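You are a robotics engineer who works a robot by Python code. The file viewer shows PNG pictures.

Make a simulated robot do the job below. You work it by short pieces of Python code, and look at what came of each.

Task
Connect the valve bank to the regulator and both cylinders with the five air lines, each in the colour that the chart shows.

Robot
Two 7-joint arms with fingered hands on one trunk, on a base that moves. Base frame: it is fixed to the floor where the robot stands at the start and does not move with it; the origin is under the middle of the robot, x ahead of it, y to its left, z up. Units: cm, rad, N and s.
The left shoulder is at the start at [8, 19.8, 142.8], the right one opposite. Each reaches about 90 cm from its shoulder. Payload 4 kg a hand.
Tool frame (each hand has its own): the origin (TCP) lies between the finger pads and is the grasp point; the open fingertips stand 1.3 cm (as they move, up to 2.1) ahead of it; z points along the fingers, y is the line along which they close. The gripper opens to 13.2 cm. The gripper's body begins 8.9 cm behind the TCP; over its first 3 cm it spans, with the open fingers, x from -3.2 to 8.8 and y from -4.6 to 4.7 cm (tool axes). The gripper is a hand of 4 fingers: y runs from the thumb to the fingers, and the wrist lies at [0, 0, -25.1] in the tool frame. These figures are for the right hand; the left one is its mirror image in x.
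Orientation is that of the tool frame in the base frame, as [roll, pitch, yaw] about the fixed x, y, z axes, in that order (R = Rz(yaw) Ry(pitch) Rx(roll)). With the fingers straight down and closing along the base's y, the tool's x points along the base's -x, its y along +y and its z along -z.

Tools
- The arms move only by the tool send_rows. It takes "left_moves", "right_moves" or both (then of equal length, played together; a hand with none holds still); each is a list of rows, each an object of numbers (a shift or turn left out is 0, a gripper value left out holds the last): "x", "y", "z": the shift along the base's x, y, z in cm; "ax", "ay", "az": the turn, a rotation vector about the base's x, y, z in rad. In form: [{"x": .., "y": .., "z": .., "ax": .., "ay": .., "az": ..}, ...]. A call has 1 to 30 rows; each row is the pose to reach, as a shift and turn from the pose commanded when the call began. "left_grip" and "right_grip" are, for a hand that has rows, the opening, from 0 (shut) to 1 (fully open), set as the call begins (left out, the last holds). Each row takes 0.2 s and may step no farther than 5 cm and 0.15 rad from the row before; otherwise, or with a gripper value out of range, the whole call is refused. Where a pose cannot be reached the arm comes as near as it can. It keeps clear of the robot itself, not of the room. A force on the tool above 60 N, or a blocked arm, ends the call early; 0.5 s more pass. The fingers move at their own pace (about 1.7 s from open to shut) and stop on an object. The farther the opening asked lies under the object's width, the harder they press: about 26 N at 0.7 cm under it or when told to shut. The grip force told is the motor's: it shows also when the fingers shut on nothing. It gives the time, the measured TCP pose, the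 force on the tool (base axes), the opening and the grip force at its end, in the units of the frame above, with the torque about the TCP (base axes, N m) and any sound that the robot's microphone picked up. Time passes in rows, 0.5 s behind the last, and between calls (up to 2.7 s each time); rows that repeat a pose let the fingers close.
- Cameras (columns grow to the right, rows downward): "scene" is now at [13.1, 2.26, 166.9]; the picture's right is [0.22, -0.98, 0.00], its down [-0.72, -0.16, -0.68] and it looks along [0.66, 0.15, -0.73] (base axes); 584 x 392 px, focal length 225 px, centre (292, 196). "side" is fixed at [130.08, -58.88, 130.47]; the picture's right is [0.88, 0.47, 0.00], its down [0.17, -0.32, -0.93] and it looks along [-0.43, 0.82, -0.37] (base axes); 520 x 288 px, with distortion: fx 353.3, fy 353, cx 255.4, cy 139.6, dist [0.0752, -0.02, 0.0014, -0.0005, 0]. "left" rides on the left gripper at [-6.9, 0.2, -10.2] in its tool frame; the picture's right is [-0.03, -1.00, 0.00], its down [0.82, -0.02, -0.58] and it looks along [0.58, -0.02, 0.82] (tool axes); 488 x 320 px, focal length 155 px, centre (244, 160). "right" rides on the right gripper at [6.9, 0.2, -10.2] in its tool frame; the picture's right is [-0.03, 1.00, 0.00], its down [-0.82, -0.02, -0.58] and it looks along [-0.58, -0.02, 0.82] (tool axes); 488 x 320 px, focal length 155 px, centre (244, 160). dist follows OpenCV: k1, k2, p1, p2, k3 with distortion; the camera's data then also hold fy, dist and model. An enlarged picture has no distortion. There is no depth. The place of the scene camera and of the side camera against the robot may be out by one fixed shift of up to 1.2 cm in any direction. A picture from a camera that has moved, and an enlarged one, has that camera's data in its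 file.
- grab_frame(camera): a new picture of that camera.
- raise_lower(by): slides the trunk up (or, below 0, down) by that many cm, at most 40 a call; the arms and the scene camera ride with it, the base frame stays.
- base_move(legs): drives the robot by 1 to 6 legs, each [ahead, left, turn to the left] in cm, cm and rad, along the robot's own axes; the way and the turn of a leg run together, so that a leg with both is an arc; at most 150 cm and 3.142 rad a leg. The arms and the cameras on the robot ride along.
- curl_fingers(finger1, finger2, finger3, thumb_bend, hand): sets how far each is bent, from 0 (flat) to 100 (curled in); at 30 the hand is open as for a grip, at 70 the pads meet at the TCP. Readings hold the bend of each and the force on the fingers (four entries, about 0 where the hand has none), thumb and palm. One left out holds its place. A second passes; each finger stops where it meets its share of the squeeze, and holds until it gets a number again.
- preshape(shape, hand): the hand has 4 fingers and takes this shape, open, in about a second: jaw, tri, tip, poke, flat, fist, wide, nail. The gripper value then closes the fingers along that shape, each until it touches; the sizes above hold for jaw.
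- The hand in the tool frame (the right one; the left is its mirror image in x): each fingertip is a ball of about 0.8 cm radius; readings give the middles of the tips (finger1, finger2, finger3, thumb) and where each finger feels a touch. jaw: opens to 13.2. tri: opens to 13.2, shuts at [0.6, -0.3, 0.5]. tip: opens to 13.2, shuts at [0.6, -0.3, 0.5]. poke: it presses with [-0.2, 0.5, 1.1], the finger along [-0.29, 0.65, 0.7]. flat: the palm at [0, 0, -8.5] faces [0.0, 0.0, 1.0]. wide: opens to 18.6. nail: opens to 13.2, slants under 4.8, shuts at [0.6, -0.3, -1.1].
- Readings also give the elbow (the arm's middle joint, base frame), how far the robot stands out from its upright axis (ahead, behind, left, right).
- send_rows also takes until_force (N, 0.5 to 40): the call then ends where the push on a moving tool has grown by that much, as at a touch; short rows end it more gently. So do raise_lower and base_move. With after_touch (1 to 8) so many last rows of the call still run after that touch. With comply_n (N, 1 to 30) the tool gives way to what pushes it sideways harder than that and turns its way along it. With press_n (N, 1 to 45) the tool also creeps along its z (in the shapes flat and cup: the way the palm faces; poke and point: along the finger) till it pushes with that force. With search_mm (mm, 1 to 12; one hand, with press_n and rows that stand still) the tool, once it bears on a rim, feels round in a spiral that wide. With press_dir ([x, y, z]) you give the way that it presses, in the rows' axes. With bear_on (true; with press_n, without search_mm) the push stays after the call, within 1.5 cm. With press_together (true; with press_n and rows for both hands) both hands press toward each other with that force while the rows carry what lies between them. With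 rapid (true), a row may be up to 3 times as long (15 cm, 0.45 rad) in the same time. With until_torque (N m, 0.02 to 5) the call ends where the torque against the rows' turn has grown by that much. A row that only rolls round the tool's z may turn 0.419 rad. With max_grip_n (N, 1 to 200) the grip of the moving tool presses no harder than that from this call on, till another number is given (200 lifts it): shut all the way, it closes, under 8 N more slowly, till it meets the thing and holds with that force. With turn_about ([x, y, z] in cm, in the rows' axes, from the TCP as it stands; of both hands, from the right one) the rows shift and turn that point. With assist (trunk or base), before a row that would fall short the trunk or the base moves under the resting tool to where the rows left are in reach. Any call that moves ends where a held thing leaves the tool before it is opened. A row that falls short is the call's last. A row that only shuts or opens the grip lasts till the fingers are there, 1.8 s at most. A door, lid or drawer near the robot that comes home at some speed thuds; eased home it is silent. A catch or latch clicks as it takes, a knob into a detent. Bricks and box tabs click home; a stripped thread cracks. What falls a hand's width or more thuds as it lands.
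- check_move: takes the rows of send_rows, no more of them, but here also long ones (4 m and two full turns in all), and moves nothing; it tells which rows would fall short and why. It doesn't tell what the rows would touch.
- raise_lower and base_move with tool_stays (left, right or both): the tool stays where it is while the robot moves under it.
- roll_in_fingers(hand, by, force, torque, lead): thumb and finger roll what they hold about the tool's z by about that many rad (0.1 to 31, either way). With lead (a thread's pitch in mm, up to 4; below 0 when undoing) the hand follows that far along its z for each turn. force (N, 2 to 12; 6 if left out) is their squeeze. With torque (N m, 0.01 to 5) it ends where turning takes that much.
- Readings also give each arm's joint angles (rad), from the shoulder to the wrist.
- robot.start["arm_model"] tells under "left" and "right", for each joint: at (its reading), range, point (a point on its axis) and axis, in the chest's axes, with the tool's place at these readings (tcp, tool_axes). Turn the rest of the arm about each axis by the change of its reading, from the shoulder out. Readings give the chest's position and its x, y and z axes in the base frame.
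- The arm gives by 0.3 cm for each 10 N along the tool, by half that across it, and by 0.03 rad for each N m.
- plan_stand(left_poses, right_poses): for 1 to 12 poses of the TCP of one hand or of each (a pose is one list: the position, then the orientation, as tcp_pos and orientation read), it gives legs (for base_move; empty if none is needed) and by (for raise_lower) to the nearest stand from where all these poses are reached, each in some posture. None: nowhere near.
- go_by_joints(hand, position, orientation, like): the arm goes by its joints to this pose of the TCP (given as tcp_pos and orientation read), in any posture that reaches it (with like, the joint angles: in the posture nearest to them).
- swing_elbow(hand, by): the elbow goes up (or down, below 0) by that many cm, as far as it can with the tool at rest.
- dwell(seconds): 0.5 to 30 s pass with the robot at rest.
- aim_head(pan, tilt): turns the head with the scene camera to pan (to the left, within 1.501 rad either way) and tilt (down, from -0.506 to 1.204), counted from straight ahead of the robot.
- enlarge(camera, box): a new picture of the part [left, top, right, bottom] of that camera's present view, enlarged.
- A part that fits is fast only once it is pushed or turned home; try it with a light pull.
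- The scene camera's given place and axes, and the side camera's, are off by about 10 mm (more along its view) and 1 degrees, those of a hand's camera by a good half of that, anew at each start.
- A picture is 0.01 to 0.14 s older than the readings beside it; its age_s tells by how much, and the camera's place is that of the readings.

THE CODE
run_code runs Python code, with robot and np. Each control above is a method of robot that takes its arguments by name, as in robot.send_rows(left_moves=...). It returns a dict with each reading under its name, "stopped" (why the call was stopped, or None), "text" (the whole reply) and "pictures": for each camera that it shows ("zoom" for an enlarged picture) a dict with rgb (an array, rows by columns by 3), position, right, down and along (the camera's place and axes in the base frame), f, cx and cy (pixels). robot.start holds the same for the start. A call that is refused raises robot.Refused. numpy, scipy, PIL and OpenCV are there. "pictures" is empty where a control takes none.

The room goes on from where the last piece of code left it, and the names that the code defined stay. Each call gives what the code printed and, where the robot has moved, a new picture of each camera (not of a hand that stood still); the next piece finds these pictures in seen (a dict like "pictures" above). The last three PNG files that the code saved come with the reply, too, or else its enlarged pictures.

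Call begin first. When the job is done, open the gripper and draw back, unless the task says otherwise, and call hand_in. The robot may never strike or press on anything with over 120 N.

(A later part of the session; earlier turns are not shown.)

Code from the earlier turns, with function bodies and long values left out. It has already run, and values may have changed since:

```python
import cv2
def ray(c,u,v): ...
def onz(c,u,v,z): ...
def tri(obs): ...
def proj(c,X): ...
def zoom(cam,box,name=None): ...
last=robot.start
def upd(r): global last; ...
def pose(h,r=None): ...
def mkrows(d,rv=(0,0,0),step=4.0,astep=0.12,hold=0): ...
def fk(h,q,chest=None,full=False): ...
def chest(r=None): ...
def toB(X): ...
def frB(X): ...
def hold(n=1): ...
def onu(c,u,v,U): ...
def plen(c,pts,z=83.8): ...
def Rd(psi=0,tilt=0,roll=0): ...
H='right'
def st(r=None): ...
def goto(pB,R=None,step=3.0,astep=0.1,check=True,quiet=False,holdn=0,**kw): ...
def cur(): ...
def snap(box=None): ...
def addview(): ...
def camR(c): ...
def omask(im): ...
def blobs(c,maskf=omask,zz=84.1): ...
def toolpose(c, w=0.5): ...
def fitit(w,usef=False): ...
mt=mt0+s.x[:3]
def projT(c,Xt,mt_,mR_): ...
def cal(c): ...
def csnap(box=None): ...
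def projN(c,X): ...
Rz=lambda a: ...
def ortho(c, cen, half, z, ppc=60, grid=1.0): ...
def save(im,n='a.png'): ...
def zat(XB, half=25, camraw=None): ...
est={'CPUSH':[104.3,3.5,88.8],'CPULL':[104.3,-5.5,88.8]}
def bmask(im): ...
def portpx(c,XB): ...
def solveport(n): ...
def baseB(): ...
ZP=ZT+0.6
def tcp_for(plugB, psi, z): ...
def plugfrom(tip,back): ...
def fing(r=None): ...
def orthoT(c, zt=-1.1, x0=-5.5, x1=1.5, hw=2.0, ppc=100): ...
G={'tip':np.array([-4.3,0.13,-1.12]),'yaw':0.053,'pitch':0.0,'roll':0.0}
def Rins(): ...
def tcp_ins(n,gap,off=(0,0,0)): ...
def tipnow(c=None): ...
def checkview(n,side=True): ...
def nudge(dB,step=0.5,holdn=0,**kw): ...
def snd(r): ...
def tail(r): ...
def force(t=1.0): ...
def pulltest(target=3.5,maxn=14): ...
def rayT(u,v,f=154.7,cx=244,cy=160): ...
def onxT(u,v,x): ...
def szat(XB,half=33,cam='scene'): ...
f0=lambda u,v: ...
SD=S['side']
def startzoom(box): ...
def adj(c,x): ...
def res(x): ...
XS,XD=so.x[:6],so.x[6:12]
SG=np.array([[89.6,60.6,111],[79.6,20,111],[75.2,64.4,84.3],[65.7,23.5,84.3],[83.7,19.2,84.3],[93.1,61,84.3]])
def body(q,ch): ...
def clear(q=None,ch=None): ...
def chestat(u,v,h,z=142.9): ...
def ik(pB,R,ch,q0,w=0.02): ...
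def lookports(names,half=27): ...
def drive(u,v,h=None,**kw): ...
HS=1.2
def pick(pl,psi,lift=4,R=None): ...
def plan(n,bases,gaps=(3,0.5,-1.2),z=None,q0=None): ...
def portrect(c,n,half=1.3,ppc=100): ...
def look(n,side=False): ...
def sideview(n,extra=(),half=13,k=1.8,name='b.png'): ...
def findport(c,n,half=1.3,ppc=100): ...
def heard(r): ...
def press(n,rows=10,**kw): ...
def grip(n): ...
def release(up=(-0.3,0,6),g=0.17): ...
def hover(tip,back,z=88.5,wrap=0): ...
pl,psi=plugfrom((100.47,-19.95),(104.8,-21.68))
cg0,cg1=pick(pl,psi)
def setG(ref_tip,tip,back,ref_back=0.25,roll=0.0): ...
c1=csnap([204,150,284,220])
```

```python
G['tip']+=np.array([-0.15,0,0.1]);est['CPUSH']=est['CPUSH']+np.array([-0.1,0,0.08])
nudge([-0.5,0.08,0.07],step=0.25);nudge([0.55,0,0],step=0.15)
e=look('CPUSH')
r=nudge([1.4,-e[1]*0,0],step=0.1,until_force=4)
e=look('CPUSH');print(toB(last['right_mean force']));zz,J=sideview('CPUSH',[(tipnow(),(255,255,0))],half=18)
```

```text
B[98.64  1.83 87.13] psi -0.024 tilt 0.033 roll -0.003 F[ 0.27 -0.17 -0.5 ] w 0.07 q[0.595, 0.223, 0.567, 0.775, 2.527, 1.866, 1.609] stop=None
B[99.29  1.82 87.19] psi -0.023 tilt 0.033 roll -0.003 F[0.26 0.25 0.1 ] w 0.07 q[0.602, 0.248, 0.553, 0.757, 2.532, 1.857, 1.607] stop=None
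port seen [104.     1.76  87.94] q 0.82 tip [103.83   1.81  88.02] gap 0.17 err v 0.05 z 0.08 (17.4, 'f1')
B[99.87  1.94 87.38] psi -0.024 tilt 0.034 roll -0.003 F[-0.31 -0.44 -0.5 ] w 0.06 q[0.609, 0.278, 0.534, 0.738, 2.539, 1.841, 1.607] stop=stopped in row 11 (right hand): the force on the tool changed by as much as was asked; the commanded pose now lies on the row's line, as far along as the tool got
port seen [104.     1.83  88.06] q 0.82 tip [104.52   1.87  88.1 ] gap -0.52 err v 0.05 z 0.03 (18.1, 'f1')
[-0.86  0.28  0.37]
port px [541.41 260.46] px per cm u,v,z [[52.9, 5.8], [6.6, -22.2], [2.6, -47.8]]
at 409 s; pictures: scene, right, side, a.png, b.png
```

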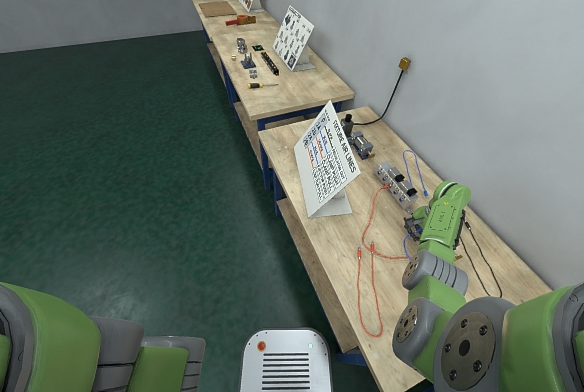

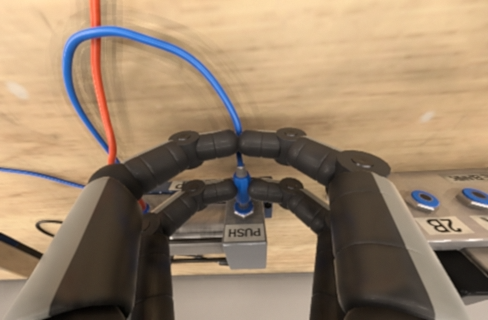

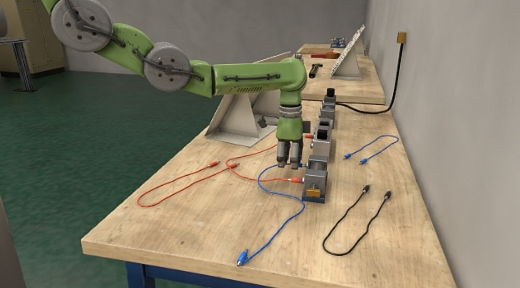

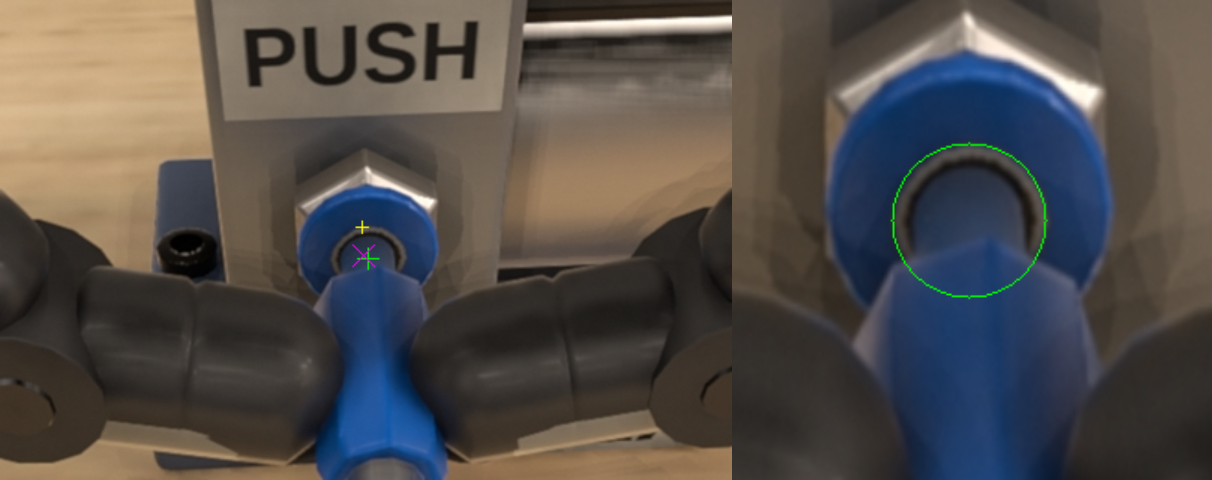

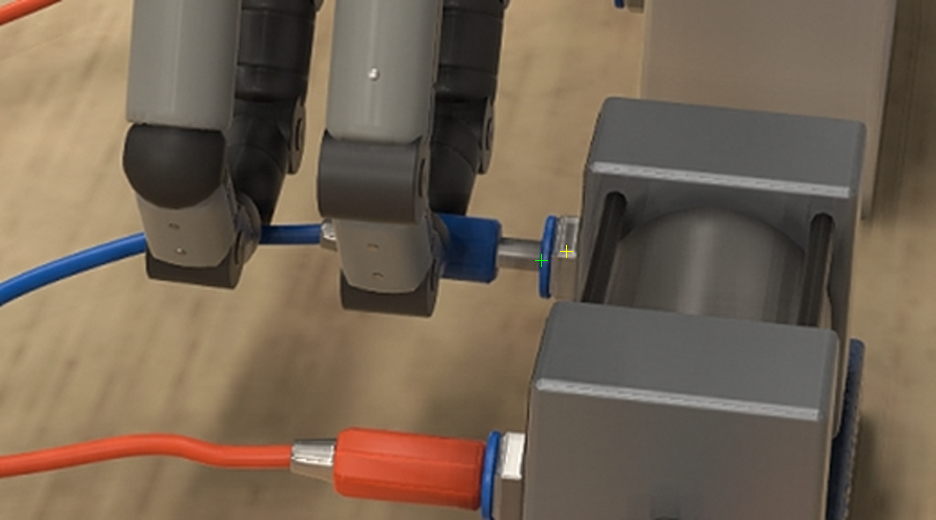

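```python
def seat():
    grip(16);r1=press(8,6);grip(24);r=press(18)
    return any('snap' in x for x in heard(r)+heard(r1))
if seat() and release():
    zz,J=sideview('CPUSH',half=18)
    goto([94,-2,97],Rd(0.3))
    drive(36.3,-48,HS)
    upd(robot.dwell(seconds=0.5))
    print(toB(onz(adj(SD,XD),239,265,ZP)),toB(onz(adj(SD,XD),248,249,ZP)))
```

```text
tips[[1.8, 0.61, -0.98], [-1.72, 1.04, -1.22], [-1.81, -1.11, -1.07], [1.93, -0.79, -0.97]] ff[0.0, 12.3, 13.4, 0.1, 0.0, 0.0] gf 16.2 w 0.04
press 8 B[100.18   1.88  87.24] psi -0.024 tilt 0.031 roll -0.004 F[-6.51 -0.64  0.6 ] w 0.04 q[0.614, 0.305, 0.513, 0.717, 2.546, 1.831, 1.607] stop=None [] tip [104.76   1.88  87.99]
tips[[1.79, 0.47, -0.98], [-1.72, 1.04, -1.22], [-1.81, -1.11, -1.07], [1.91, -0.74, -0.97]] ff[0.0, 19.8, 20.6, 0.1, 0.0, 0.1] gf 24.3 w 0.0
press 18 B[100.79   1.87  87.22] psi -0.025 tilt 0.027 roll -0.001 F[-17.56  -0.03   2.8 ] w 0.0 q[0.625, 0.353, 0.48, 0.684, 2.56, 1.806, 1.609] stop=None ['heard: snap'] tip [105.37   1.86  87.95]
pull [(0.01, -12.8), (-0.0, -7.7), (-0.01, -3.4), (-0.01, -1.5), (-0.02, -1.5), (-0.02, 2.1), (-0.05, 4.5)] [ 4.46 -0.74  0.11]
B[100.74   1.83  87.07] psi -0.025 tilt 0.031 roll -0.003 F[ 1.54 -0.87  1.3 ] w 0.0 q[0.618, 0.321, 0.503, 0.712, 2.55, 1.822, 1.609] stop=None
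B[100.71   1.87  87.26] psi -0.025 tilt 0.031 roll -0.003 F[-0.8   0.08 -0.1 ] w 2.25 q[0.618, 0.318, 0.504, 0.712, 2.548, 1.824, 1.607] stop=None tips[[1.84, 1.94, -1.14], [-1.79, 1.83, -0.98], [-1.81, -1.89, -1.04], [1.9, -2.03, -1.03]] ff[0.0, 0.0, 0.0, 0.0, 0.0, 0.1] gf 0.1 w 2.25
B[100.33   1.83  93.06] psi -0.025 tilt 0.031 roll -0.003 F[-0.03  0.31 -0.6 ] w 2.25 q[0.616, 0.23, 0.682, 0.785, 2.431, 2.056, 1.489] stop=None
port px [541.41 260.46] px per cm u,v,z [[52.9, 5.8], [6.6, -22.2], [2.6, -47.8]]
B[93.98 -1.98 97.07] psi 0.301 tilt 0.006 roll 0.005 F[0.73 0.04 0.7 ] w 2.25 q[0.618, -0.145, 1.038, 0.951, 2.285, 2.328, 0.995] stop=None
base [ 36.21 -46.99   1.21] None B[ 93.55 -22.83  97.15] psi 0.305 tilt 0.004 roll 0.004 F[ 0.43 -0.82 -0.4 ] w 2.25 q[0.62, -0.141, 1.04, 0.946, 2.281, 2.332, 0.993] stop=None
[ 96.73 -36.2   84.9 ] [ 97.13 -31.55  84.9 ]
at 428 s; pictures: scene, right, left, side, b.png
```

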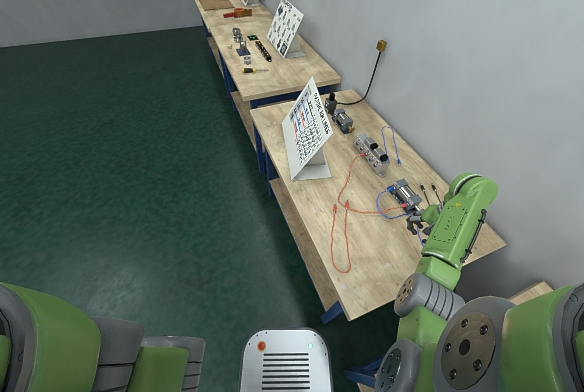

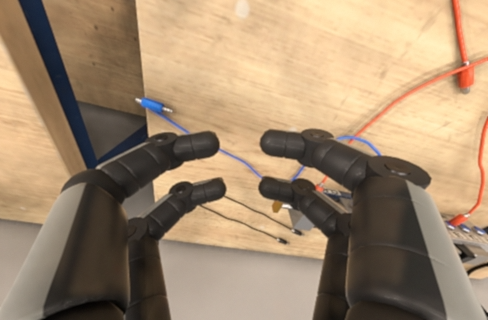

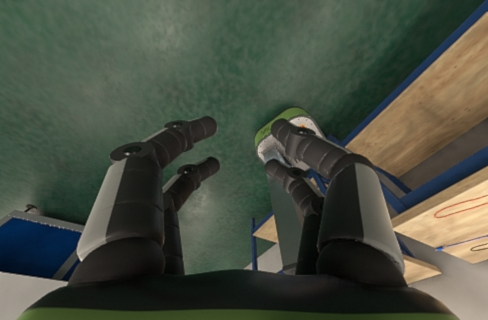

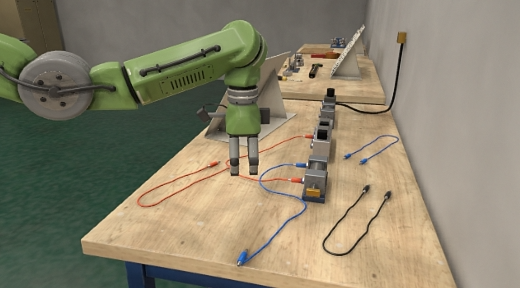

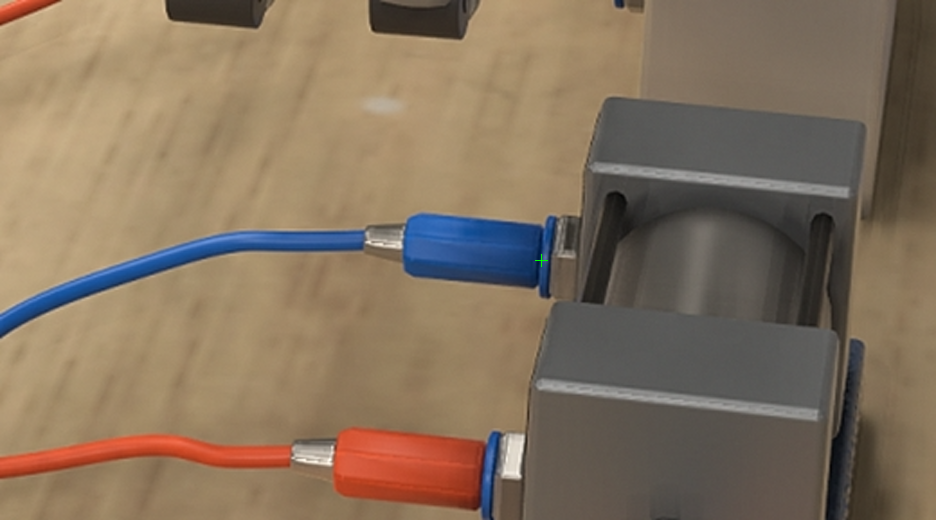

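```python
goto([96,-28,94],Rd(-0.6))
drive(36.3,-36,HS,tool_stays='right')
c=hover((96.73,-36.2),(97.13,-31.55))
```

```text
B[ 95.96 -28.19  94.12] psi -0.607 tilt -0.000 roll -0.005 F[ 0.49 -0.11  0.3 ] w 2.25 q[0.757, -0.093, 0.829, 1.091, 2.292, 2.311, 1.777] stop=None
base [ 36.47 -35.51   1.2 ] None B[ 96.15 -27.84  94.19] psi -0.604 tilt 0.001 roll -0.002 F[0.22 0.05 0.8 ] w 2.25 q[0.991, -0.262, 0.92, 1.189, 2.271, 2.34, 1.511] stop=None
[ 96.95 -33.63] -1.656606591491397
B[ 96.97 -31.69  88.43] psi -1.657 tilt 0.001 roll -0.003 F[-1.09  0.15  0.  ] w 2.25 q[1.093, -0.122, 0.597, 1.274, 2.377, 2.18, 2.569] stop=None
at 437 s; pictures: scene, right, left, side, a.png
```

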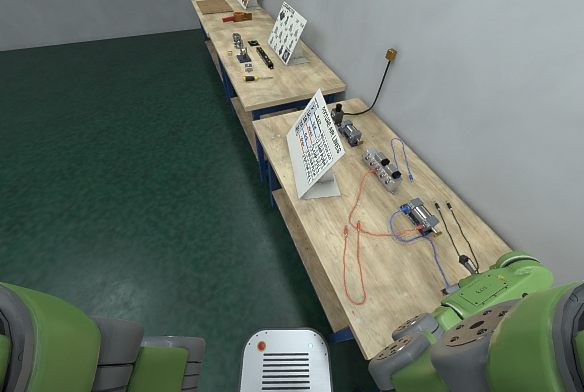

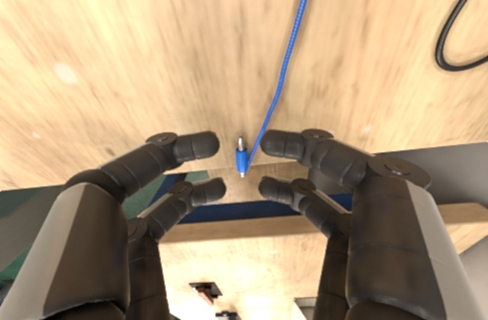

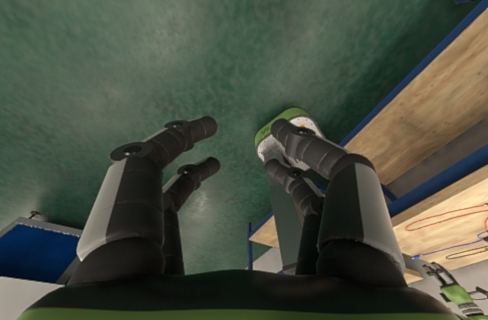

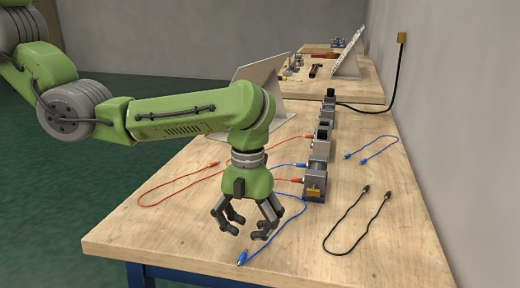

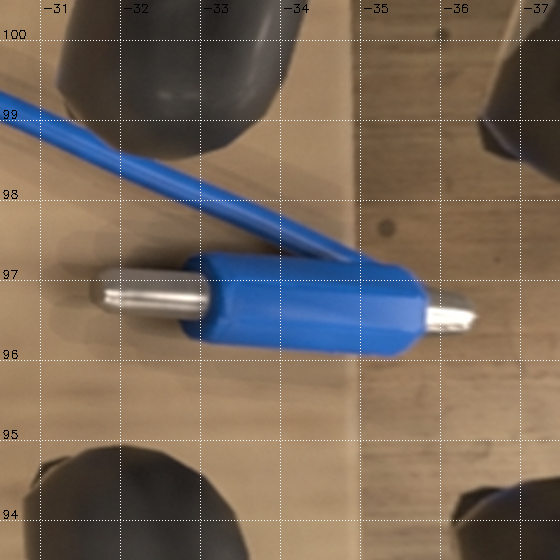

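```python
z=zoom('side',[200,228,290,280]);save(cv2.resize(z['rgb'],None,fx=1.6,fy=1.6),'b.png')
goto([97,-33,90],Rd(0.0))
upd(robot.dwell(seconds=0.5))
c=zat([97,-33,ZP],45);save(ortho(c,[98,-33],4.5,ZP,70))
```

```text
B[ 97.03 -33.17  89.88] psi -0.000 tilt 0.001 roll -0.002 F[-0.28  0.58  0.3 ] w 2.25 q[1.131, -0.22, 0.805, 1.143, 2.398, 2.145, 0.895] stop=None
at 441 s; pictures: scene, right, side, b.png, a.png
```

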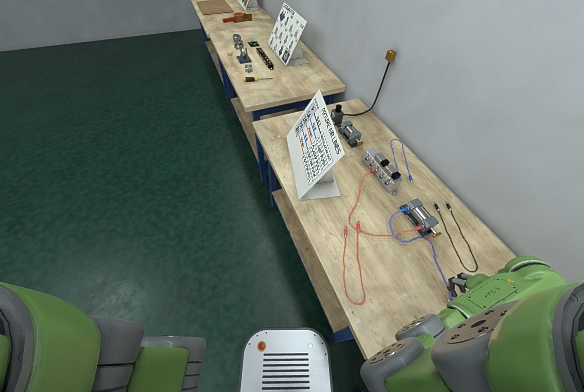

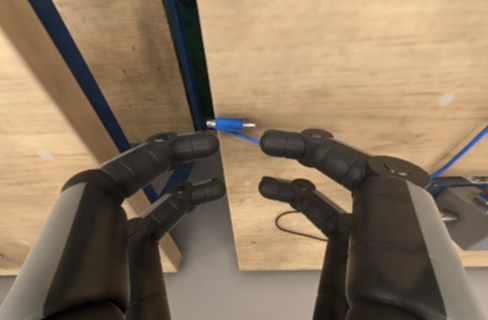

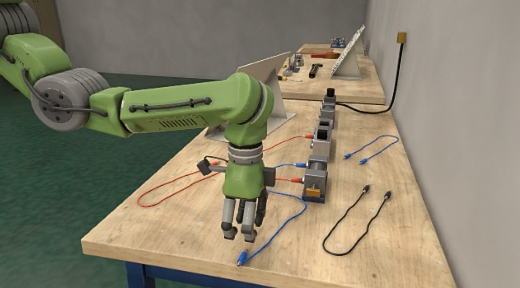

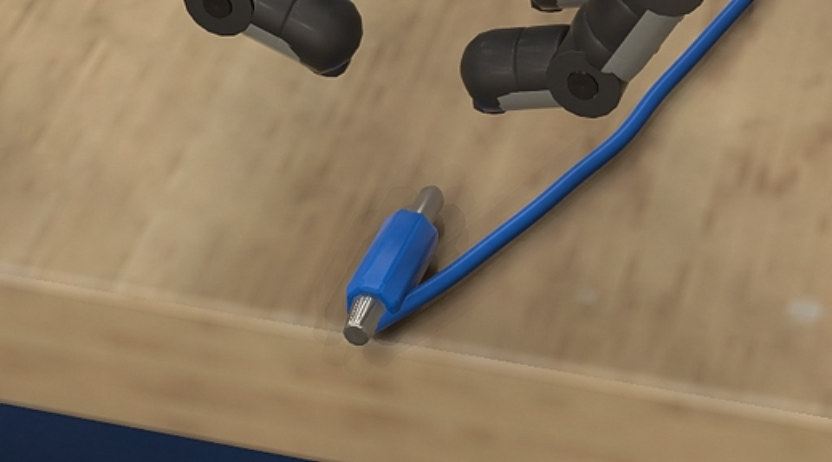

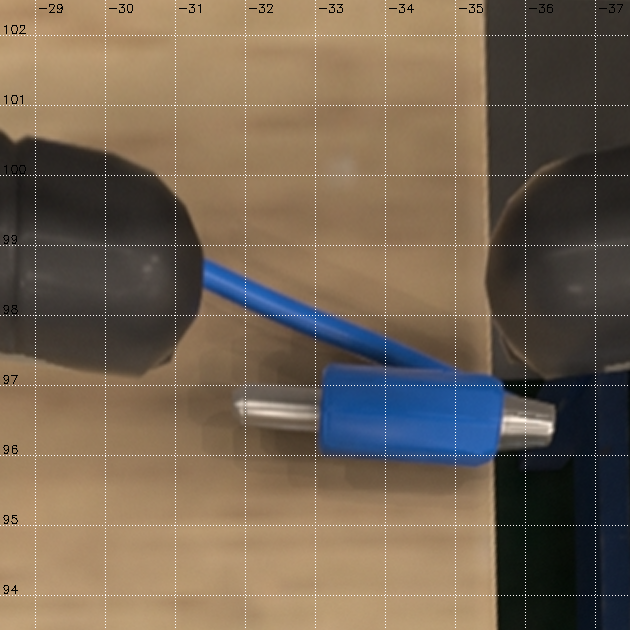

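```python
pl,psi=plugfrom((96.72,-31.8),(96.45,-36.42));print(pl,psi)
goto(tcp_for(pl,psi,88.5),Rd(psi))
cg0,cg1=pick(pl,psi,lift=5)
z=zoom('side',[190,200,300,275]);save(cv2.resize(z['rgb'],None,fx=1.6,fy=1.6),'b.png')
```

```text
[ 96.57 -34.36] 1.5124211664132816
B[ 96.64 -36.01  88.51] psi 1.514 tilt -0.008 roll 0.001 F[ 0.66  1.08 -1.  ] w 2.25 q[1.201, -0.29, 0.932, 1.007, 2.457, 2.03, -0.625] stop=None
B[ 96.49 -36.02  83.67] psi 1.513 tilt 0.001 roll -0.001 F[0.72 0.45 1.2 ] w 2.26 q[1.204, -0.227, 0.792, 0.967, 2.553, 1.857, -0.538] stop=stopped in row 10 (right hand): the force on the tool changed by as much as was asked; the commanded pose now lies on the row's line, as far along as the tool got
tips[[1.73, 0.44, -0.89], [-1.8, 1.48, -1.11], [-1.73, -0.88, -1.07], [1.87, -0.59, -0.82]] ff[0.0, 5.1, 5.6, 0.1, 0.0, 0.0] gf 5.1 w 0.0 [None, [-1.8, 0.91, -1.01], [-1.8, -0.49, -0.81], None]
B[ 96.51 -35.8   88.35] psi 1.512 tilt -0.001 roll -0.003 F[ 0.37 -0.19 -0.2 ] w 0.0 q[1.203, -0.295, 0.922, 1.025, 2.466, 2.026, -0.623] stop=None
tips[[1.73, 0.44, -0.89], [-1.8, 1.38, -1.14], [-1.77, -0.87, -1.12], [1.93, -0.59, -1.03]] ff[0.0, 9.0, 9.0, 0.1, 0.0, 0.0] gf 10.4 w 0.0 [None, [-1.91, 0.85, -1.12], [-1.85, -0.32, -1.09], None]
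at 454 s; pictures: scene, right, side, a.png, b.png
```

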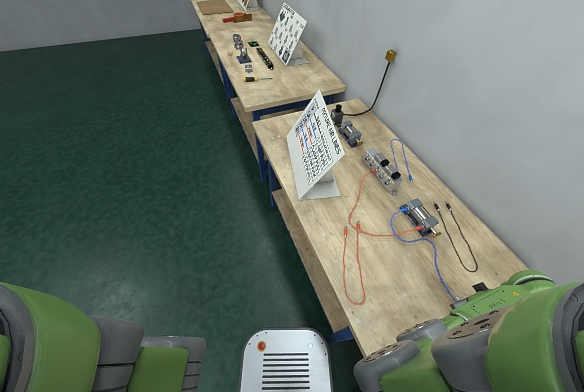

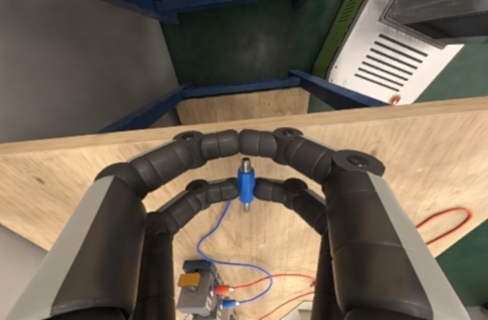

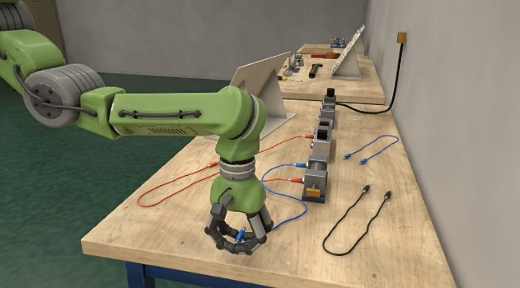

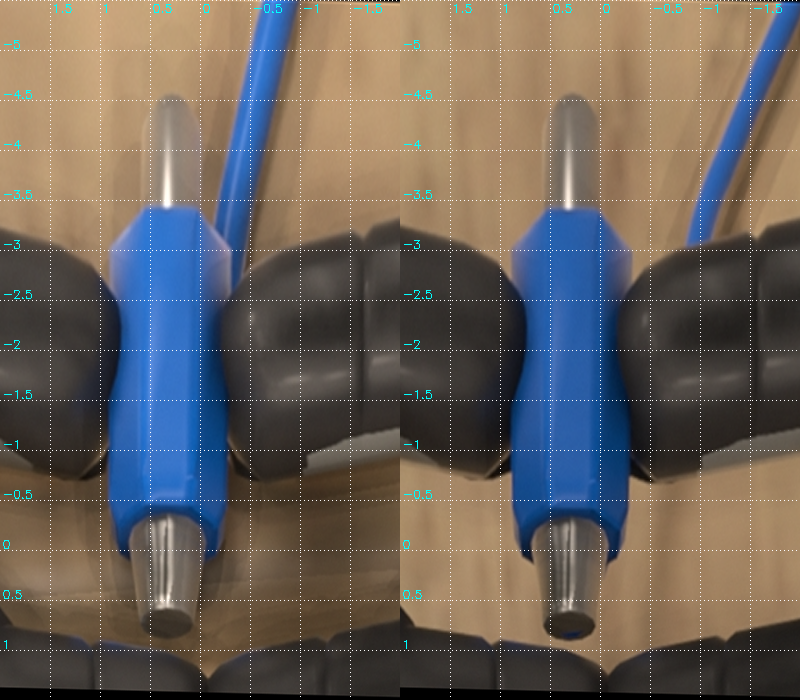

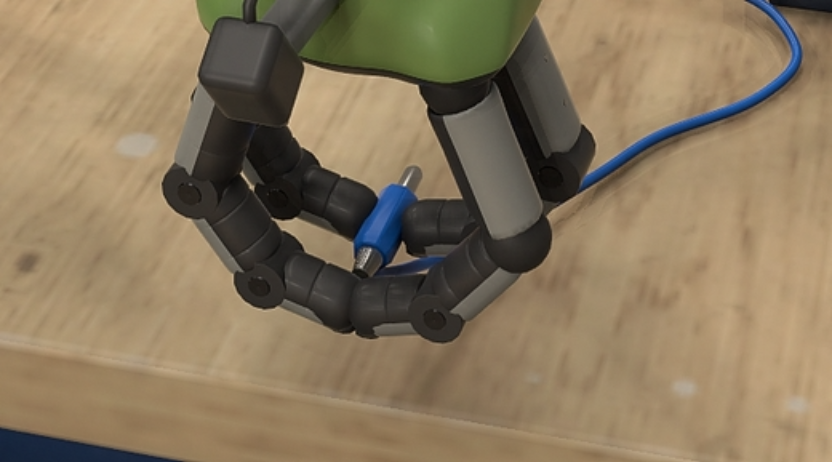

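```python
goto([93,-30,90],Rd(1.5))
drive(36.3,-52,HS,tool_stays='right')
goto([85,-26,89],Rd(1.4))
goto([85,-15,87],Rd(1.3))
c1=csnap([204,130,284,220])
z=zoom('side',[170,160,330,260]);save(cv2.resize(z['rgb'],None,fx=1.6,fy=1.6),'b.png')
```

```text
B[ 92.99 -30.15  90.06] psi 1.493 tilt 0.006 roll -0.004 F[ 0.51 -0.02 -0.3 ] w 0.0 q[1.045, -0.435, 0.988, 1.159, 2.423, 2.114, -0.496] stop=None
base [ 36.44 -52.37   1.2 ] None B[ 93.44 -29.9   90.24] psi 1.492 tilt 0.011 roll 0.003 F[-0.04 -0.61 -0.3 ] w 0.0 q[0.642, -0.152, 0.836, 1.021, 2.433, 2.098, -0.084] stop=None
B[ 84.91 -26.24  88.88] psi 1.401 tilt -0.003 roll -0.003 F[-0.52  0.43 -0.1 ] w 0.0 q[0.433, -0.297, 0.827, 1.176, 2.416, 2.11, 0.209] stop=None
B[ 84.96 -14.89  86.87] psi 1.300 tilt -0.005 roll -0.003 F[ 1.15 -0.78 -0.8 ] w 0.0 q[0.251, 0.112, 0.579, 0.906, 2.501, 1.953, 0.576] stop=None
at 464 s; pictures: scene, right, left, side, b.png
```

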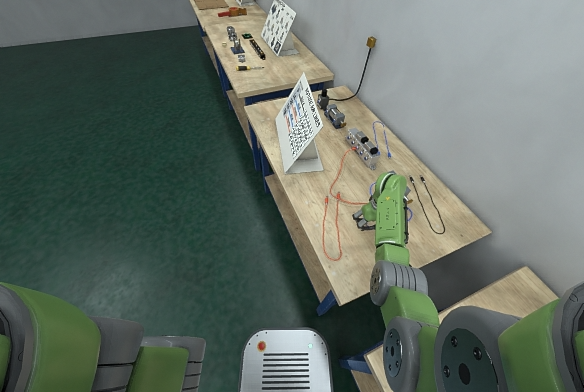

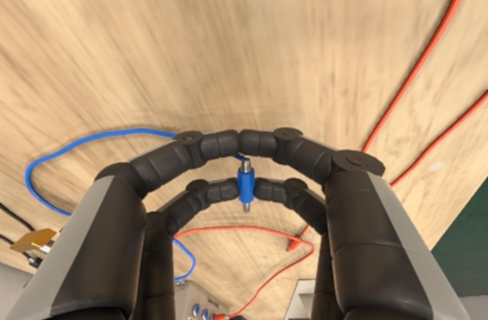

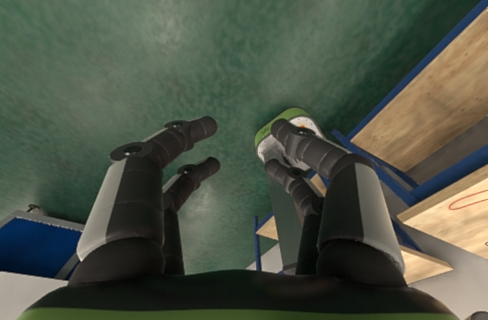

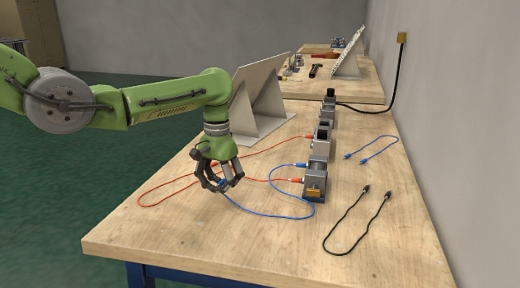

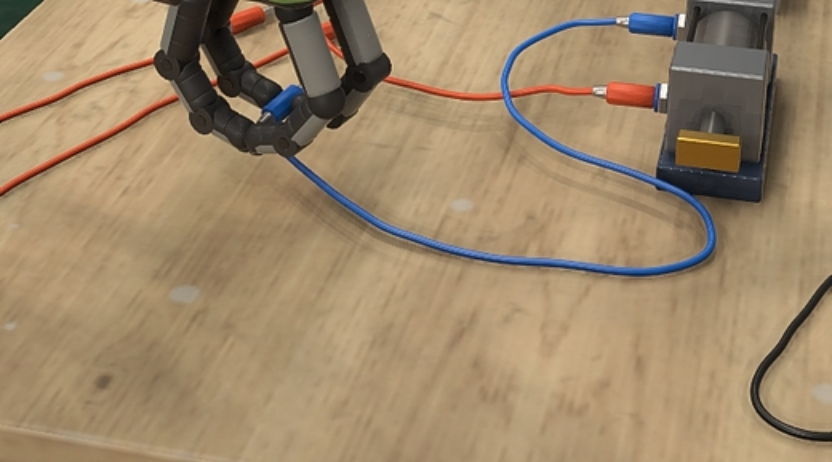

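```python
def putdown(g=0.19):
    p=cur();goto([p[0],p[1],85.0],None,step=1,quiet=True)
    goto([p[0],p[1],83.5],None,step=0.2,until_force=1.5)
    upd(robot.send_rows(right_moves=hold(5),right_grip=g));print(fing())
    nudge([0,0,4.5],step=1);upd(robot.dwell(seconds=0.5))
    p,R=pose(H);b=toB(p+R.apply([-1.8,0,0]))
    c=zat([b[0],b[1],ZP],45);save(ortho(c,np.round(b[:2]),3.5,ZP,80));return c
goto([86,-14,86.5],Rd(1.8))
c=putdown()
```

```text
B[ 86.08 -13.95  86.68] psi 1.803 tilt 0.006 roll -0.002 F[-0.09 -0.39 -0.6 ] w 0.0 q[0.264, 0.162, 0.576, 0.826, 2.538, 1.894, 0.091] stop=None
B[ 86.18 -14.05  84.16] psi 1.800 tilt 0.004 roll -0.003 F[0.75 0.13 1.3 ] w 0.0 q[0.265, 0.208, 0.497, 0.787, 2.587, 1.794, 0.14] stop=stopped in row 7 (right hand): the force on the tool changed by as much as was asked; the commanded pose now lies on the row's line, as far along as the tool got
tips[[1.71, 1.98, -1.01], [-1.76, 2.15, -1.11], [-1.82, -2.07, -1.09], [1.91, -2.07, -1.07]] ff[0.0, 0.0, 0.0, 0.0, 0.1, 0.0] gf 0.1 w 2.38
B[ 86.19 -13.93  88.6 ] psi 1.802 tilt 0.007 roll -0.001 F[0.27 1.17 0.1 ] w 2.38 q[0.264, 0.138, 0.628, 0.853, 2.501, 1.969, 0.056] stop=None
at 472 s; pictures: scene, right, side, a.png
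```

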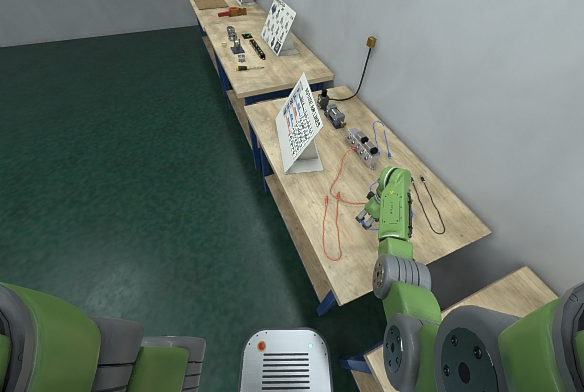

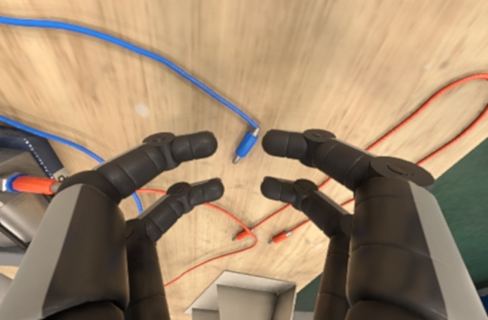

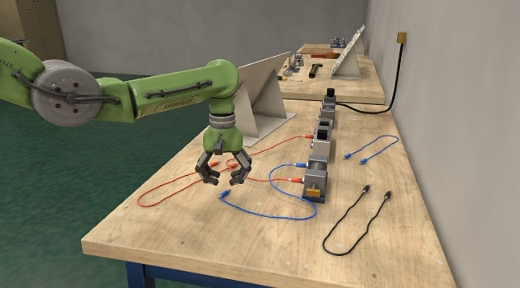

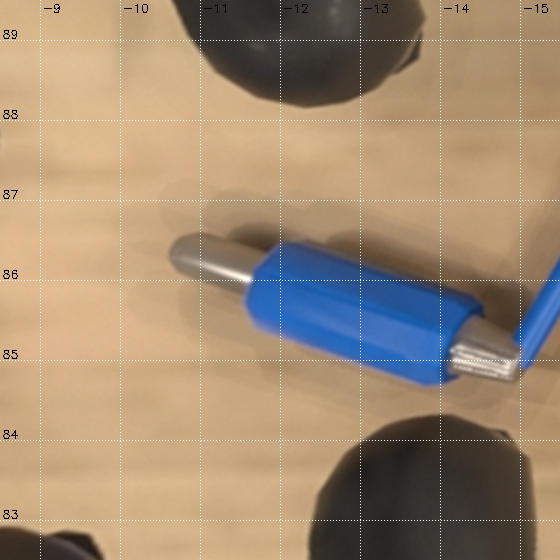

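```python
pl,psi=plugfrom((86.38,-10.62),(85.03,-15.0));pl=pl-0.1*np.array([np.cos(psi),np.sin(psi)]);print(pl,psi)
goto(tcp_for(pl,psi,88.0),Rd(psi))
cg0,cg1=pick(pl,psi,lift=5)
G.update(tip=np.array([-4.45,0.1,-0.9]),yaw=0.03,pitch=0,roll=-0.35)
qg=[0.55,0.5,0.45,0.35,2.67,1.65,1.76]
plan('1A',[(36.5,v_,HS) for v_ in (10,8,6,4,2,0)],z=142.9,q0=qg)
G['roll']=-0.28
plan('1A',[(36.5,v_,HS) for v_ in (8,6,4,2,0)],z=142.9,q0=qg)
print(last['chest position'])
```

```text
[ 85.6  -13.14] 1.2718161632920655
B[ 85.21 -14.77  88.02] psi 1.268 tilt -0.003 roll 0.002 F[-0.64  0.35  0.2 ] w 2.38 q[0.257, 0.115, 0.585, 0.93, 2.484, 1.997, 0.578] stop=None
B[ 85.13 -14.71  83.8 ] psi 1.270 tilt 0.001 roll -0.001 F[-0.77 -0.23  1.  ] w 2.38 q[0.258, 0.171, 0.464, 0.878, 2.569, 1.826, 0.66] stop=stopped in row 9 (right hand): the force on the tool changed by as much as was asked; the commanded pose now lies on the row's line, as far along as the tool got
tips[[1.84, 0.42, -1.08], [-1.78, 1.26, -1.21], [-1.83, -1.13, -1.32], [1.92, -0.81, -1.02]] ff[0.0, 4.0, 3.7, 0.0, 0.1, 0.1] gf 5.5 w 0.28 [None, [-1.77, 0.56, -1.1], [-1.91, -0.73, -1.06], None]
B[ 85.21 -14.93  84.26] psi 1.272 tilt 0.001 roll -0.001 F[-0.55 -0.59  0.8 ] w 0.28 q[0.26, 0.161, 0.476, 0.888, 2.56, 1.847, 0.649] stop=stopped in row 3 (right hand): the held thing left the tool; the commanded pose is now the measured one
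tips[[1.85, 0.41, -1.23], [-1.82, 1.14, -1.2], [-1.83, -1.13, -1.32], [1.9, -0.68, -1.17]] ff[0.0, 7.0, 6.9, 0.0, 0.0, 0.1] gf 9.9 w 0.31 [None, [-1.87, 0.63, -1.18], [-1.92, -0.51, -1.26], None]
(36.5, 10, 1.2) [(0.0, (-3.6, 'elbow')), (0.0, (-3.3, 'elbow')), (0.0, (-2.2, 'elbow'))] [0.64 0.33 0.56 0.51 2.21 1.94 1.54]
(36.5, 8, 1.2) [(0.0, (-3.5, 'elbow')), (0.0, (-2.7, 'elbow')), (0.0, (-1.4, 'elbow'))] [0.61 0.41 0.51 0.45 2.23 1.91 1.6 ]
(36.5, 6, 1.2) [(0.0, (-3.1, 'elbow')), (0.0, (-1.9, 'elbow')), (0.0, (-0.4, 'elbow'))] [0.58 0.5  0.45 0.39 2.26 1.87 1.66]
(36.5, 4, 1.2) [(0.0, (-2.5, 'elbow')), (0.0, (-0.9, 'elbow')), (0.0, (0.7, 'elbow'))] [0.55 0.6  0.36 0.32 2.29 1.82 1.72]
(36.5, 2, 1.2) [(0.0, (-1.7, 'elbow')), (0.0, (0.2, 'elbow')), (0.0, (2.0, 'elbow'))] [0.52 0.75 0.22 0.26 2.32 1.76 1.79]
(36.5, 0, 1.2) [(0.0, (-0.7, 'elbow')), (0.0, (1.5, 'elbow')), (0.12, (3.4, 'elbow'))] [ 0.49  1.03 -0.18  0.31  2.36  1.68  1.87]
(36.5, 8, 1.2) [(0.0, (-3.7, 'elbow')), (0.0, (-3.0, 'elbow')), (0.0, (-1.7, 'elbow'))] [0.64 0.34 0.56 0.51 2.29 1.91 1.56]
(36.5, 6, 1.2) [(0.0, (-3.4, 'elbow')), (0.0, (-2.2, 'elbow')), (0.0, (-0.9, 'elbow'))] [0.6  0.41 0.52 0.45 2.31 1.87 1.62]
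(36.5, 4, 1.2) [(0.0, (-2.9, 'elbow')), (0.0, (-1.4, 'elbow')), (0.0, (0.0, 'elbow'))] [0.57 0.5  0.46 0.39 2.33 1.83 1.68]
(36.5, 2, 1.2) [(0.0, (-2.2, 'elbow')), (0.0, (-0.5, 'elbow')), (0.0, (1.1, 'elbow'))] [0.54 0.61 0.37 0.32 2.36 1.78 1.74]
(36.5, 0, 1.2) [(0.0, (-1.3, 'elbow')), (0.0, (0.7, 'elbow')), (0.0, (2.5, 'elbow'))] [0.51 0.76 0.22 0.26 2.4  1.71 1.81]
[47.41, -42.48, 142.13]
at 481 s; pictures: scene, right, side, a.png
```

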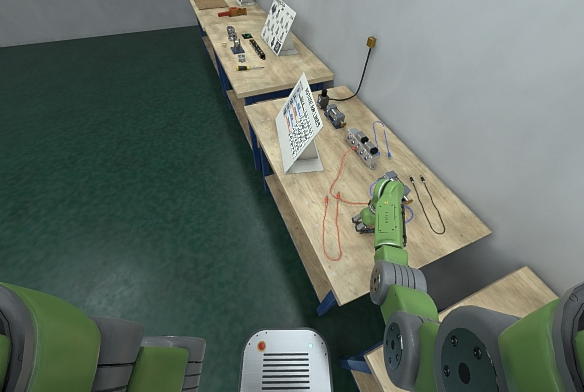

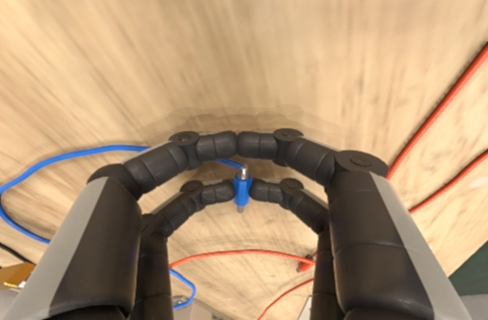

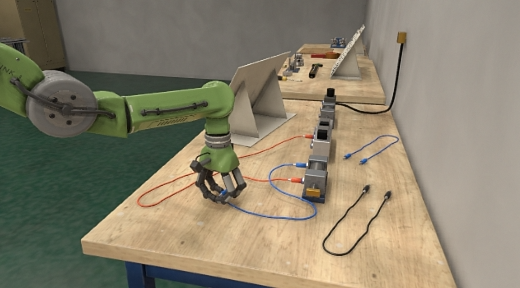

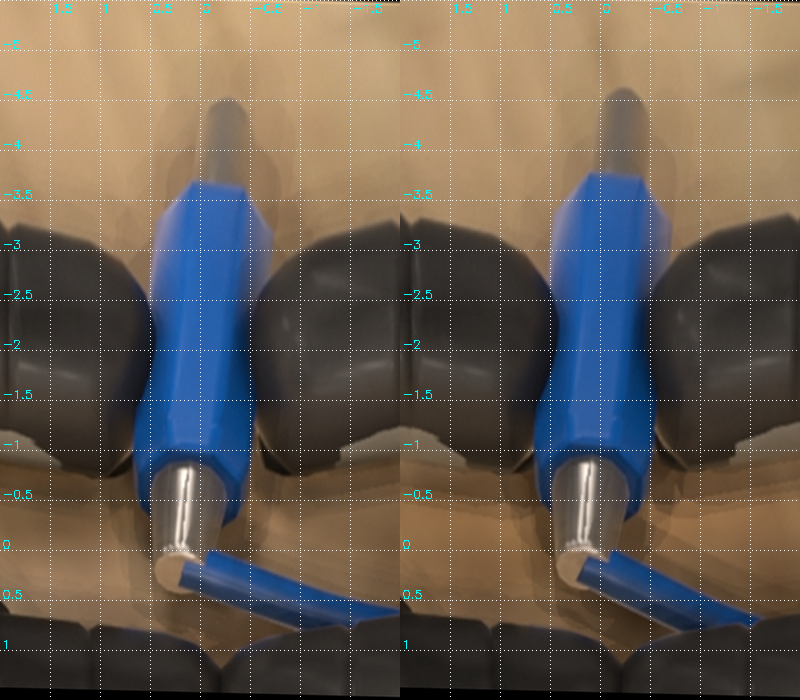

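```python
nudge([0,0,4.5],step=0.8);print(fing())
def overlay(box,name='b.png',k=1.8):
    z=adj(zoom('side',box),XD);im=cv2.resize(z['rgb'],None,fx=k,fy=k)
    for nm,b,r_ in body(last[H+'_joint angles'],chest())[::1]:
        if nm in('upper','f1','f2'): continue
        X=frB(b);d=(X-z['position'])@z['along'];u,v=projN(z,X)
        cv2.circle(im,(int(u*k),int(v*k)),int(r_*z['f']/d*k),(255,0,0) if nm in('elbow','wrist') else (255,255,0),1)
    for i,j in [(0,1),(1,3),(3,4),(1,4),(4,5),(0,5)]:
        a=np.array(projN(z,frB(SG[i])))*k;b=np.array(projN(z,frB(SG[j])))*k;cv2.line(im,tuple(a.astype(int).tolist()),tuple(b.astype(int).tolist()),(0,255,255),1)
    save(im,name)
overlay([10,30,310,196])
```

```text
B[ 85.05 -14.82  88.73] psi 1.272 tilt 0.002 roll -0.001 F[-0.3   0.48 -0.1 ] w 0.31 q[0.258, 0.098, 0.6, 0.955, 2.47, 2.025, 0.56] stop=None
tips[[1.85, 0.41, -1.23], [-1.82, 1.14, -1.2], [-1.83, -1.13, -1.32], [1.9, -0.68, -1.17]] ff[0.0, 6.9, 6.9, 0.0, 0.0, 0.0] gf 10.4 w 0.31
at 483 s; pictures: scene, right, side, b.png
```

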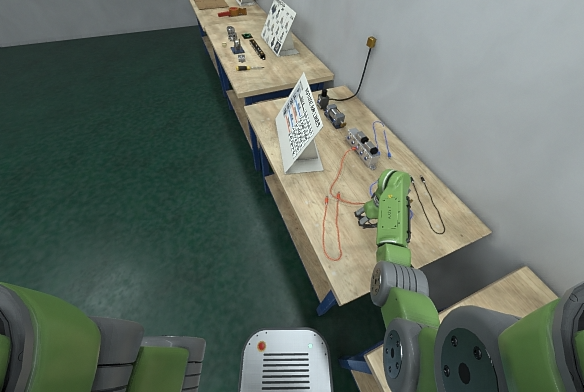

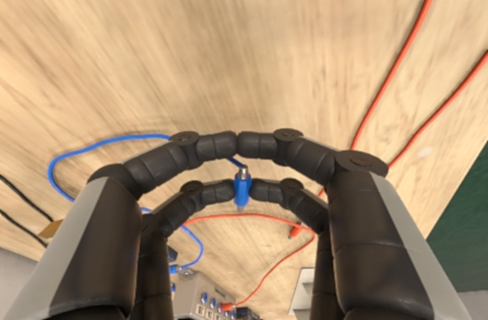

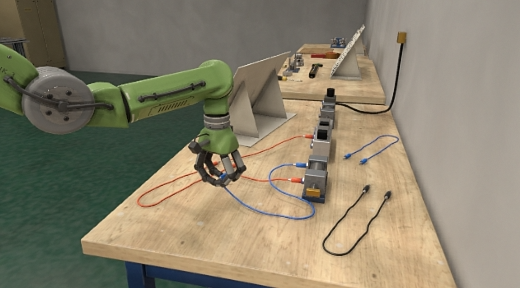

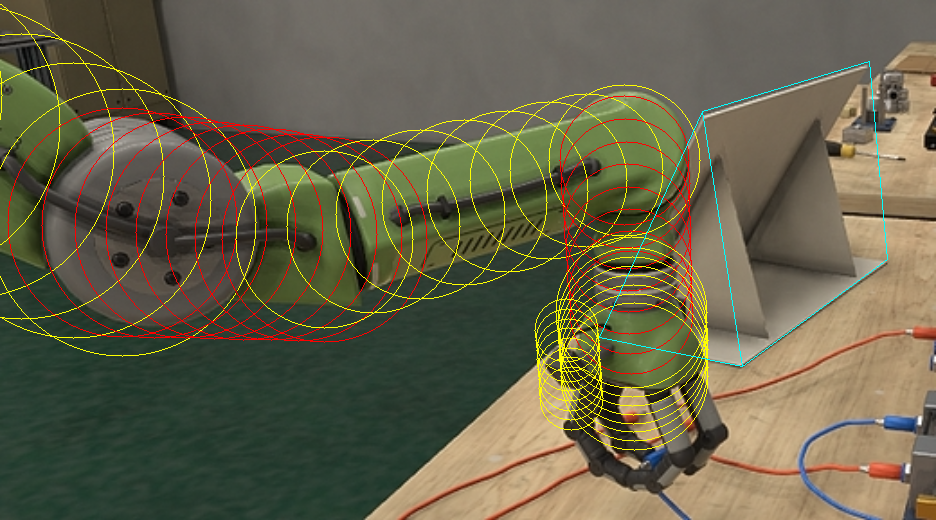

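```python
def body(q,ch):
    P,Rt,pts,axs=fk(H,q,ch,True);out=[]
    for nm,a,b,r_ in [('upper',pts[1],pts[2],7.5),('mid',pts[2],pts[3],5.5),('disc',pts[3]-axs[3]*2.5,pts[3]+axs[3]*2.5,6),('elbow',pts[3],pts[4],4.8),('fore',pts[4],pts[5],4.6),('wrist',pts[5],P+Rt@[0,0,-14],4.5),
        ('palm',P+Rt@[0,0,-14],P+Rt@[0,0,-9],5.5),('cam',P+Rt@[7,0,-10],P+Rt@[7,0,-15],2.2),('f1',P+Rt@[1.8,-5.5,-4],P+Rt@[1.8,5.5,-4],1.6),('f2',P+Rt@[1.8,-3,-1],P+Rt@[1.8,3,-1],1.3)]:
        for t in np.linspace(0,1,10): out.append((nm,toB(a+(b-a)*t),r_))
    return out
G['roll']=-0.26
for z_,vs in [(143,(2,0,-2,-4)),(136,(-2,-4,-6,-8)),(130,(-6,-8,-10))]:
    print(z_);plan('1A',[(36.8,v_,HS) for v_ in vs],z=z_,q0=qg,gaps=(2.5,0.5,-1.3,-2))
```

```text
143
(36.8, 2, 1.2) [(0.0, (-0.8, 'elbow')), (0.0, (0.6, 'elbow')), (0.0, (2.2, 'elbow')), (0.0, (3.0, 'elbow'))] [0.55 0.62 0.36 0.32 2.39 1.76 1.74]
(36.8, 0, 1.2) [(0.0, (0.1, 'elbow')), (0.0, (1.6, 'elbow')), (0.0, (3.4, 'elbow')), (0.0, (4.3, 'elbow'))] [0.53 0.77 0.21 0.25 2.42 1.69 1.81]
(36.8, -2, 1.2) [(0.0, (1.1, 'elbow')), (0.0, (2.9, 'elbow')), (0.01, (4.9, 'elbow')), (0.14, (5.6, 'elbow'))] [ 0.5   1.05 -0.19  0.32  2.46  1.61  1.88]
(36.8, -4, 1.2) [(0.0, (2.3, 'elbow')), (0.01, (4.4, 'elbow')), (0.58, (5.5, 'elbow')), (0.88, (5.7, 'elbow'))] [ 0.47  1.06 -0.21  0.33  2.47  1.58  1.91]
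136
(36.8, -2, 1.2) [(0.0, (-3.1, 'elbow')), (0.0, (-1.6, 'elbow')), (0.0, (0.0, 'elbow')), (0.0, (0.7, 'elbow'))] [0.5  0.64 0.45 0.36 2.28 2.   1.64]
(36.8, -4, 1.2) [(0.0, (-2.2, 'elbow')), (0.0, (-0.5, 'elbow')), (0.0, (1.3, 'elbow')), (0.0, (2.1, 'elbow'))] [0.47 0.78 0.34 0.29 2.32 1.92 1.72]
(36.8, -6, 1.2) [(0.0, (-1.1, 'elbow')), (0.0, (0.8, 'elbow')), (0.0, (2.8, 'elbow')), (0.0, (3.7, 'elbow'))] [0.45 0.99 0.1  0.24 2.38 1.82 1.8 ]
(36.8, -8, 1.2) [(0.0, (0.0, 'elbow')), (0.0, (2.2, 'elbow')), (0.24, (4.0, 'elbow')), (0.53, (4.3, 'elbow'))] [ 0.42  1.18 -0.21  0.33  2.41  1.77  1.86]
130
(36.8, -6, 1.2) [(0.0, (-2.5, 'elbow')), (0.0, (-1.5, 'elbow')), (0.0, (-0.3, 'elbow')), (0.0, (0.2, 'elbow'))] [0.45 0.79 0.43 0.33 2.21 2.13 1.6 ]
(36.8, -8, 1.2) [(0.0, (-1.8, 'elbow')), (0.0, (-0.6, 'elbow')), (0.0, (0.9, 'elbow')), (0.0, (1.7, 'elbow'))] [0.42 0.95 0.26 0.26 2.27 2.04 1.69]
(36.8, -10, 1.2) [(0.0, (-1.1, 'elbow')), (0.0, (0.5, 'elbow')), (0.01, (2.5, 'elbow')), (0.12, (3.3, 'elbow'))] [ 0.4   1.27 -0.19  0.32  2.34  1.92  1.79]
at 483 s; pictures: none, as the robot has not moved
```

```python
def trunkup():
    t=last['trunk travel left (down, up)'][1]
    if t>0.35: upd(robot.raise_lower(by=float(t-0.1),tool_stays='right'))
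    print('chest z',last['chest position'][2])
goto([86,-8,95],Rd(1.3));trunkup()
drive(36.5,-31,HS,tool_stays='right')
goto([87,8,96],Rd(0.9));print(clear())
drive(36.5,-14,HS,tool_stays='right');print(clear())
goto([96,19,97],Rd(0.2));print(clear())
drive(36.8,-2.5,HS,tool_stays='right');print(clear())
goto([97,28,94],Rd(0,0,-0.26));print(clear())
upd(robot.dwell(seconds=0.5));print(fing(),last.get('right_touch'))
c1=csnap([204,150,284,220]);save(np.hstack([orthoT(cg0,-1.0),orthoT(c1,-1.0)]))
```

```text
B[85.96 -8.26 94.82] psi 1.297 tilt -0.004 roll -0.004 F[ 0.56 -0.23  0.2 ] w 0.31 q[0.194, 0.344, 0.583, 0.789, 2.409, 2.124, 0.543] stop=None
chest z 142.6
base [ 36.76 -30.45   1.2 ] None B[85.99 -8.   94.79] psi 1.302 tilt -0.002 roll -0.002 F[-0.21 -0.46  0.6 ] w 0.31 q[0.531, -0.41, 0.988, 1.271, 2.272, 2.34, 0.072] stop=None
B[86.92  8.17 95.81] psi 0.901 tilt 0.001 roll -0.003 F[ 0.21 -0.87 -0.1 ] w 0.31 q[0.276, 0.166, 0.663, 0.979, 2.316, 2.271, 0.773] stop=None
(8.0, 'palm')
base [ 36.43 -14.3    1.2 ] None B[86.76  7.76 96.06] psi 0.902 tilt 0.004 roll -0.005 F[-0.52  0.43  0.6 ] w 0.31 q[0.555, -0.351, 0.934, 1.311, 2.215, 2.421, 0.389] stop=None
(8.1, 'palm')
B[96.17 19.21 96.87] psi 0.200 tilt -0.000 roll 0.003 F[0.24 0.15 0.6 ] w 0.31 q[0.49, 0.33, 0.517, 0.967, 2.318, 2.279, 1.255] stop=None
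(7.1, 'cam')
base [36.47 -3.41  1.2 ] None B[96.05 18.82 96.83] psi 0.203 tilt -0.000 roll 0.003 F[ 0.1  -0.02 -0.3 ] w 0.31 q[0.693, -0.003, 0.73, 1.171, 2.211, 2.433, 0.946] stop=None
(6.7, 'fore')
B[97.29 28.08 94.06] psi -0.000 tilt 0.002 roll -0.262 F[-0.55 -0.18  1.  ] w 0.31 q[0.449, 0.518, 0.354, 0.764, 2.117, 2.281, 1.47] stop=None
(1.8, 'elbow')
tips[[1.85, 0.41, -1.23], [-1.82, 1.14, -1.2], [-1.83, -1.13, -1.32], [1.9, -0.68, -1.17]] ff[0.1, 6.9, 6.9, 0.1, 0.0, 0.0] gf 10.2 w 0.31 [None, [-1.81, 0.59, -1.27], [-1.9, -0.61, -1.11], None]
at 504 s; pictures: scene, right, left, side, a.png
```

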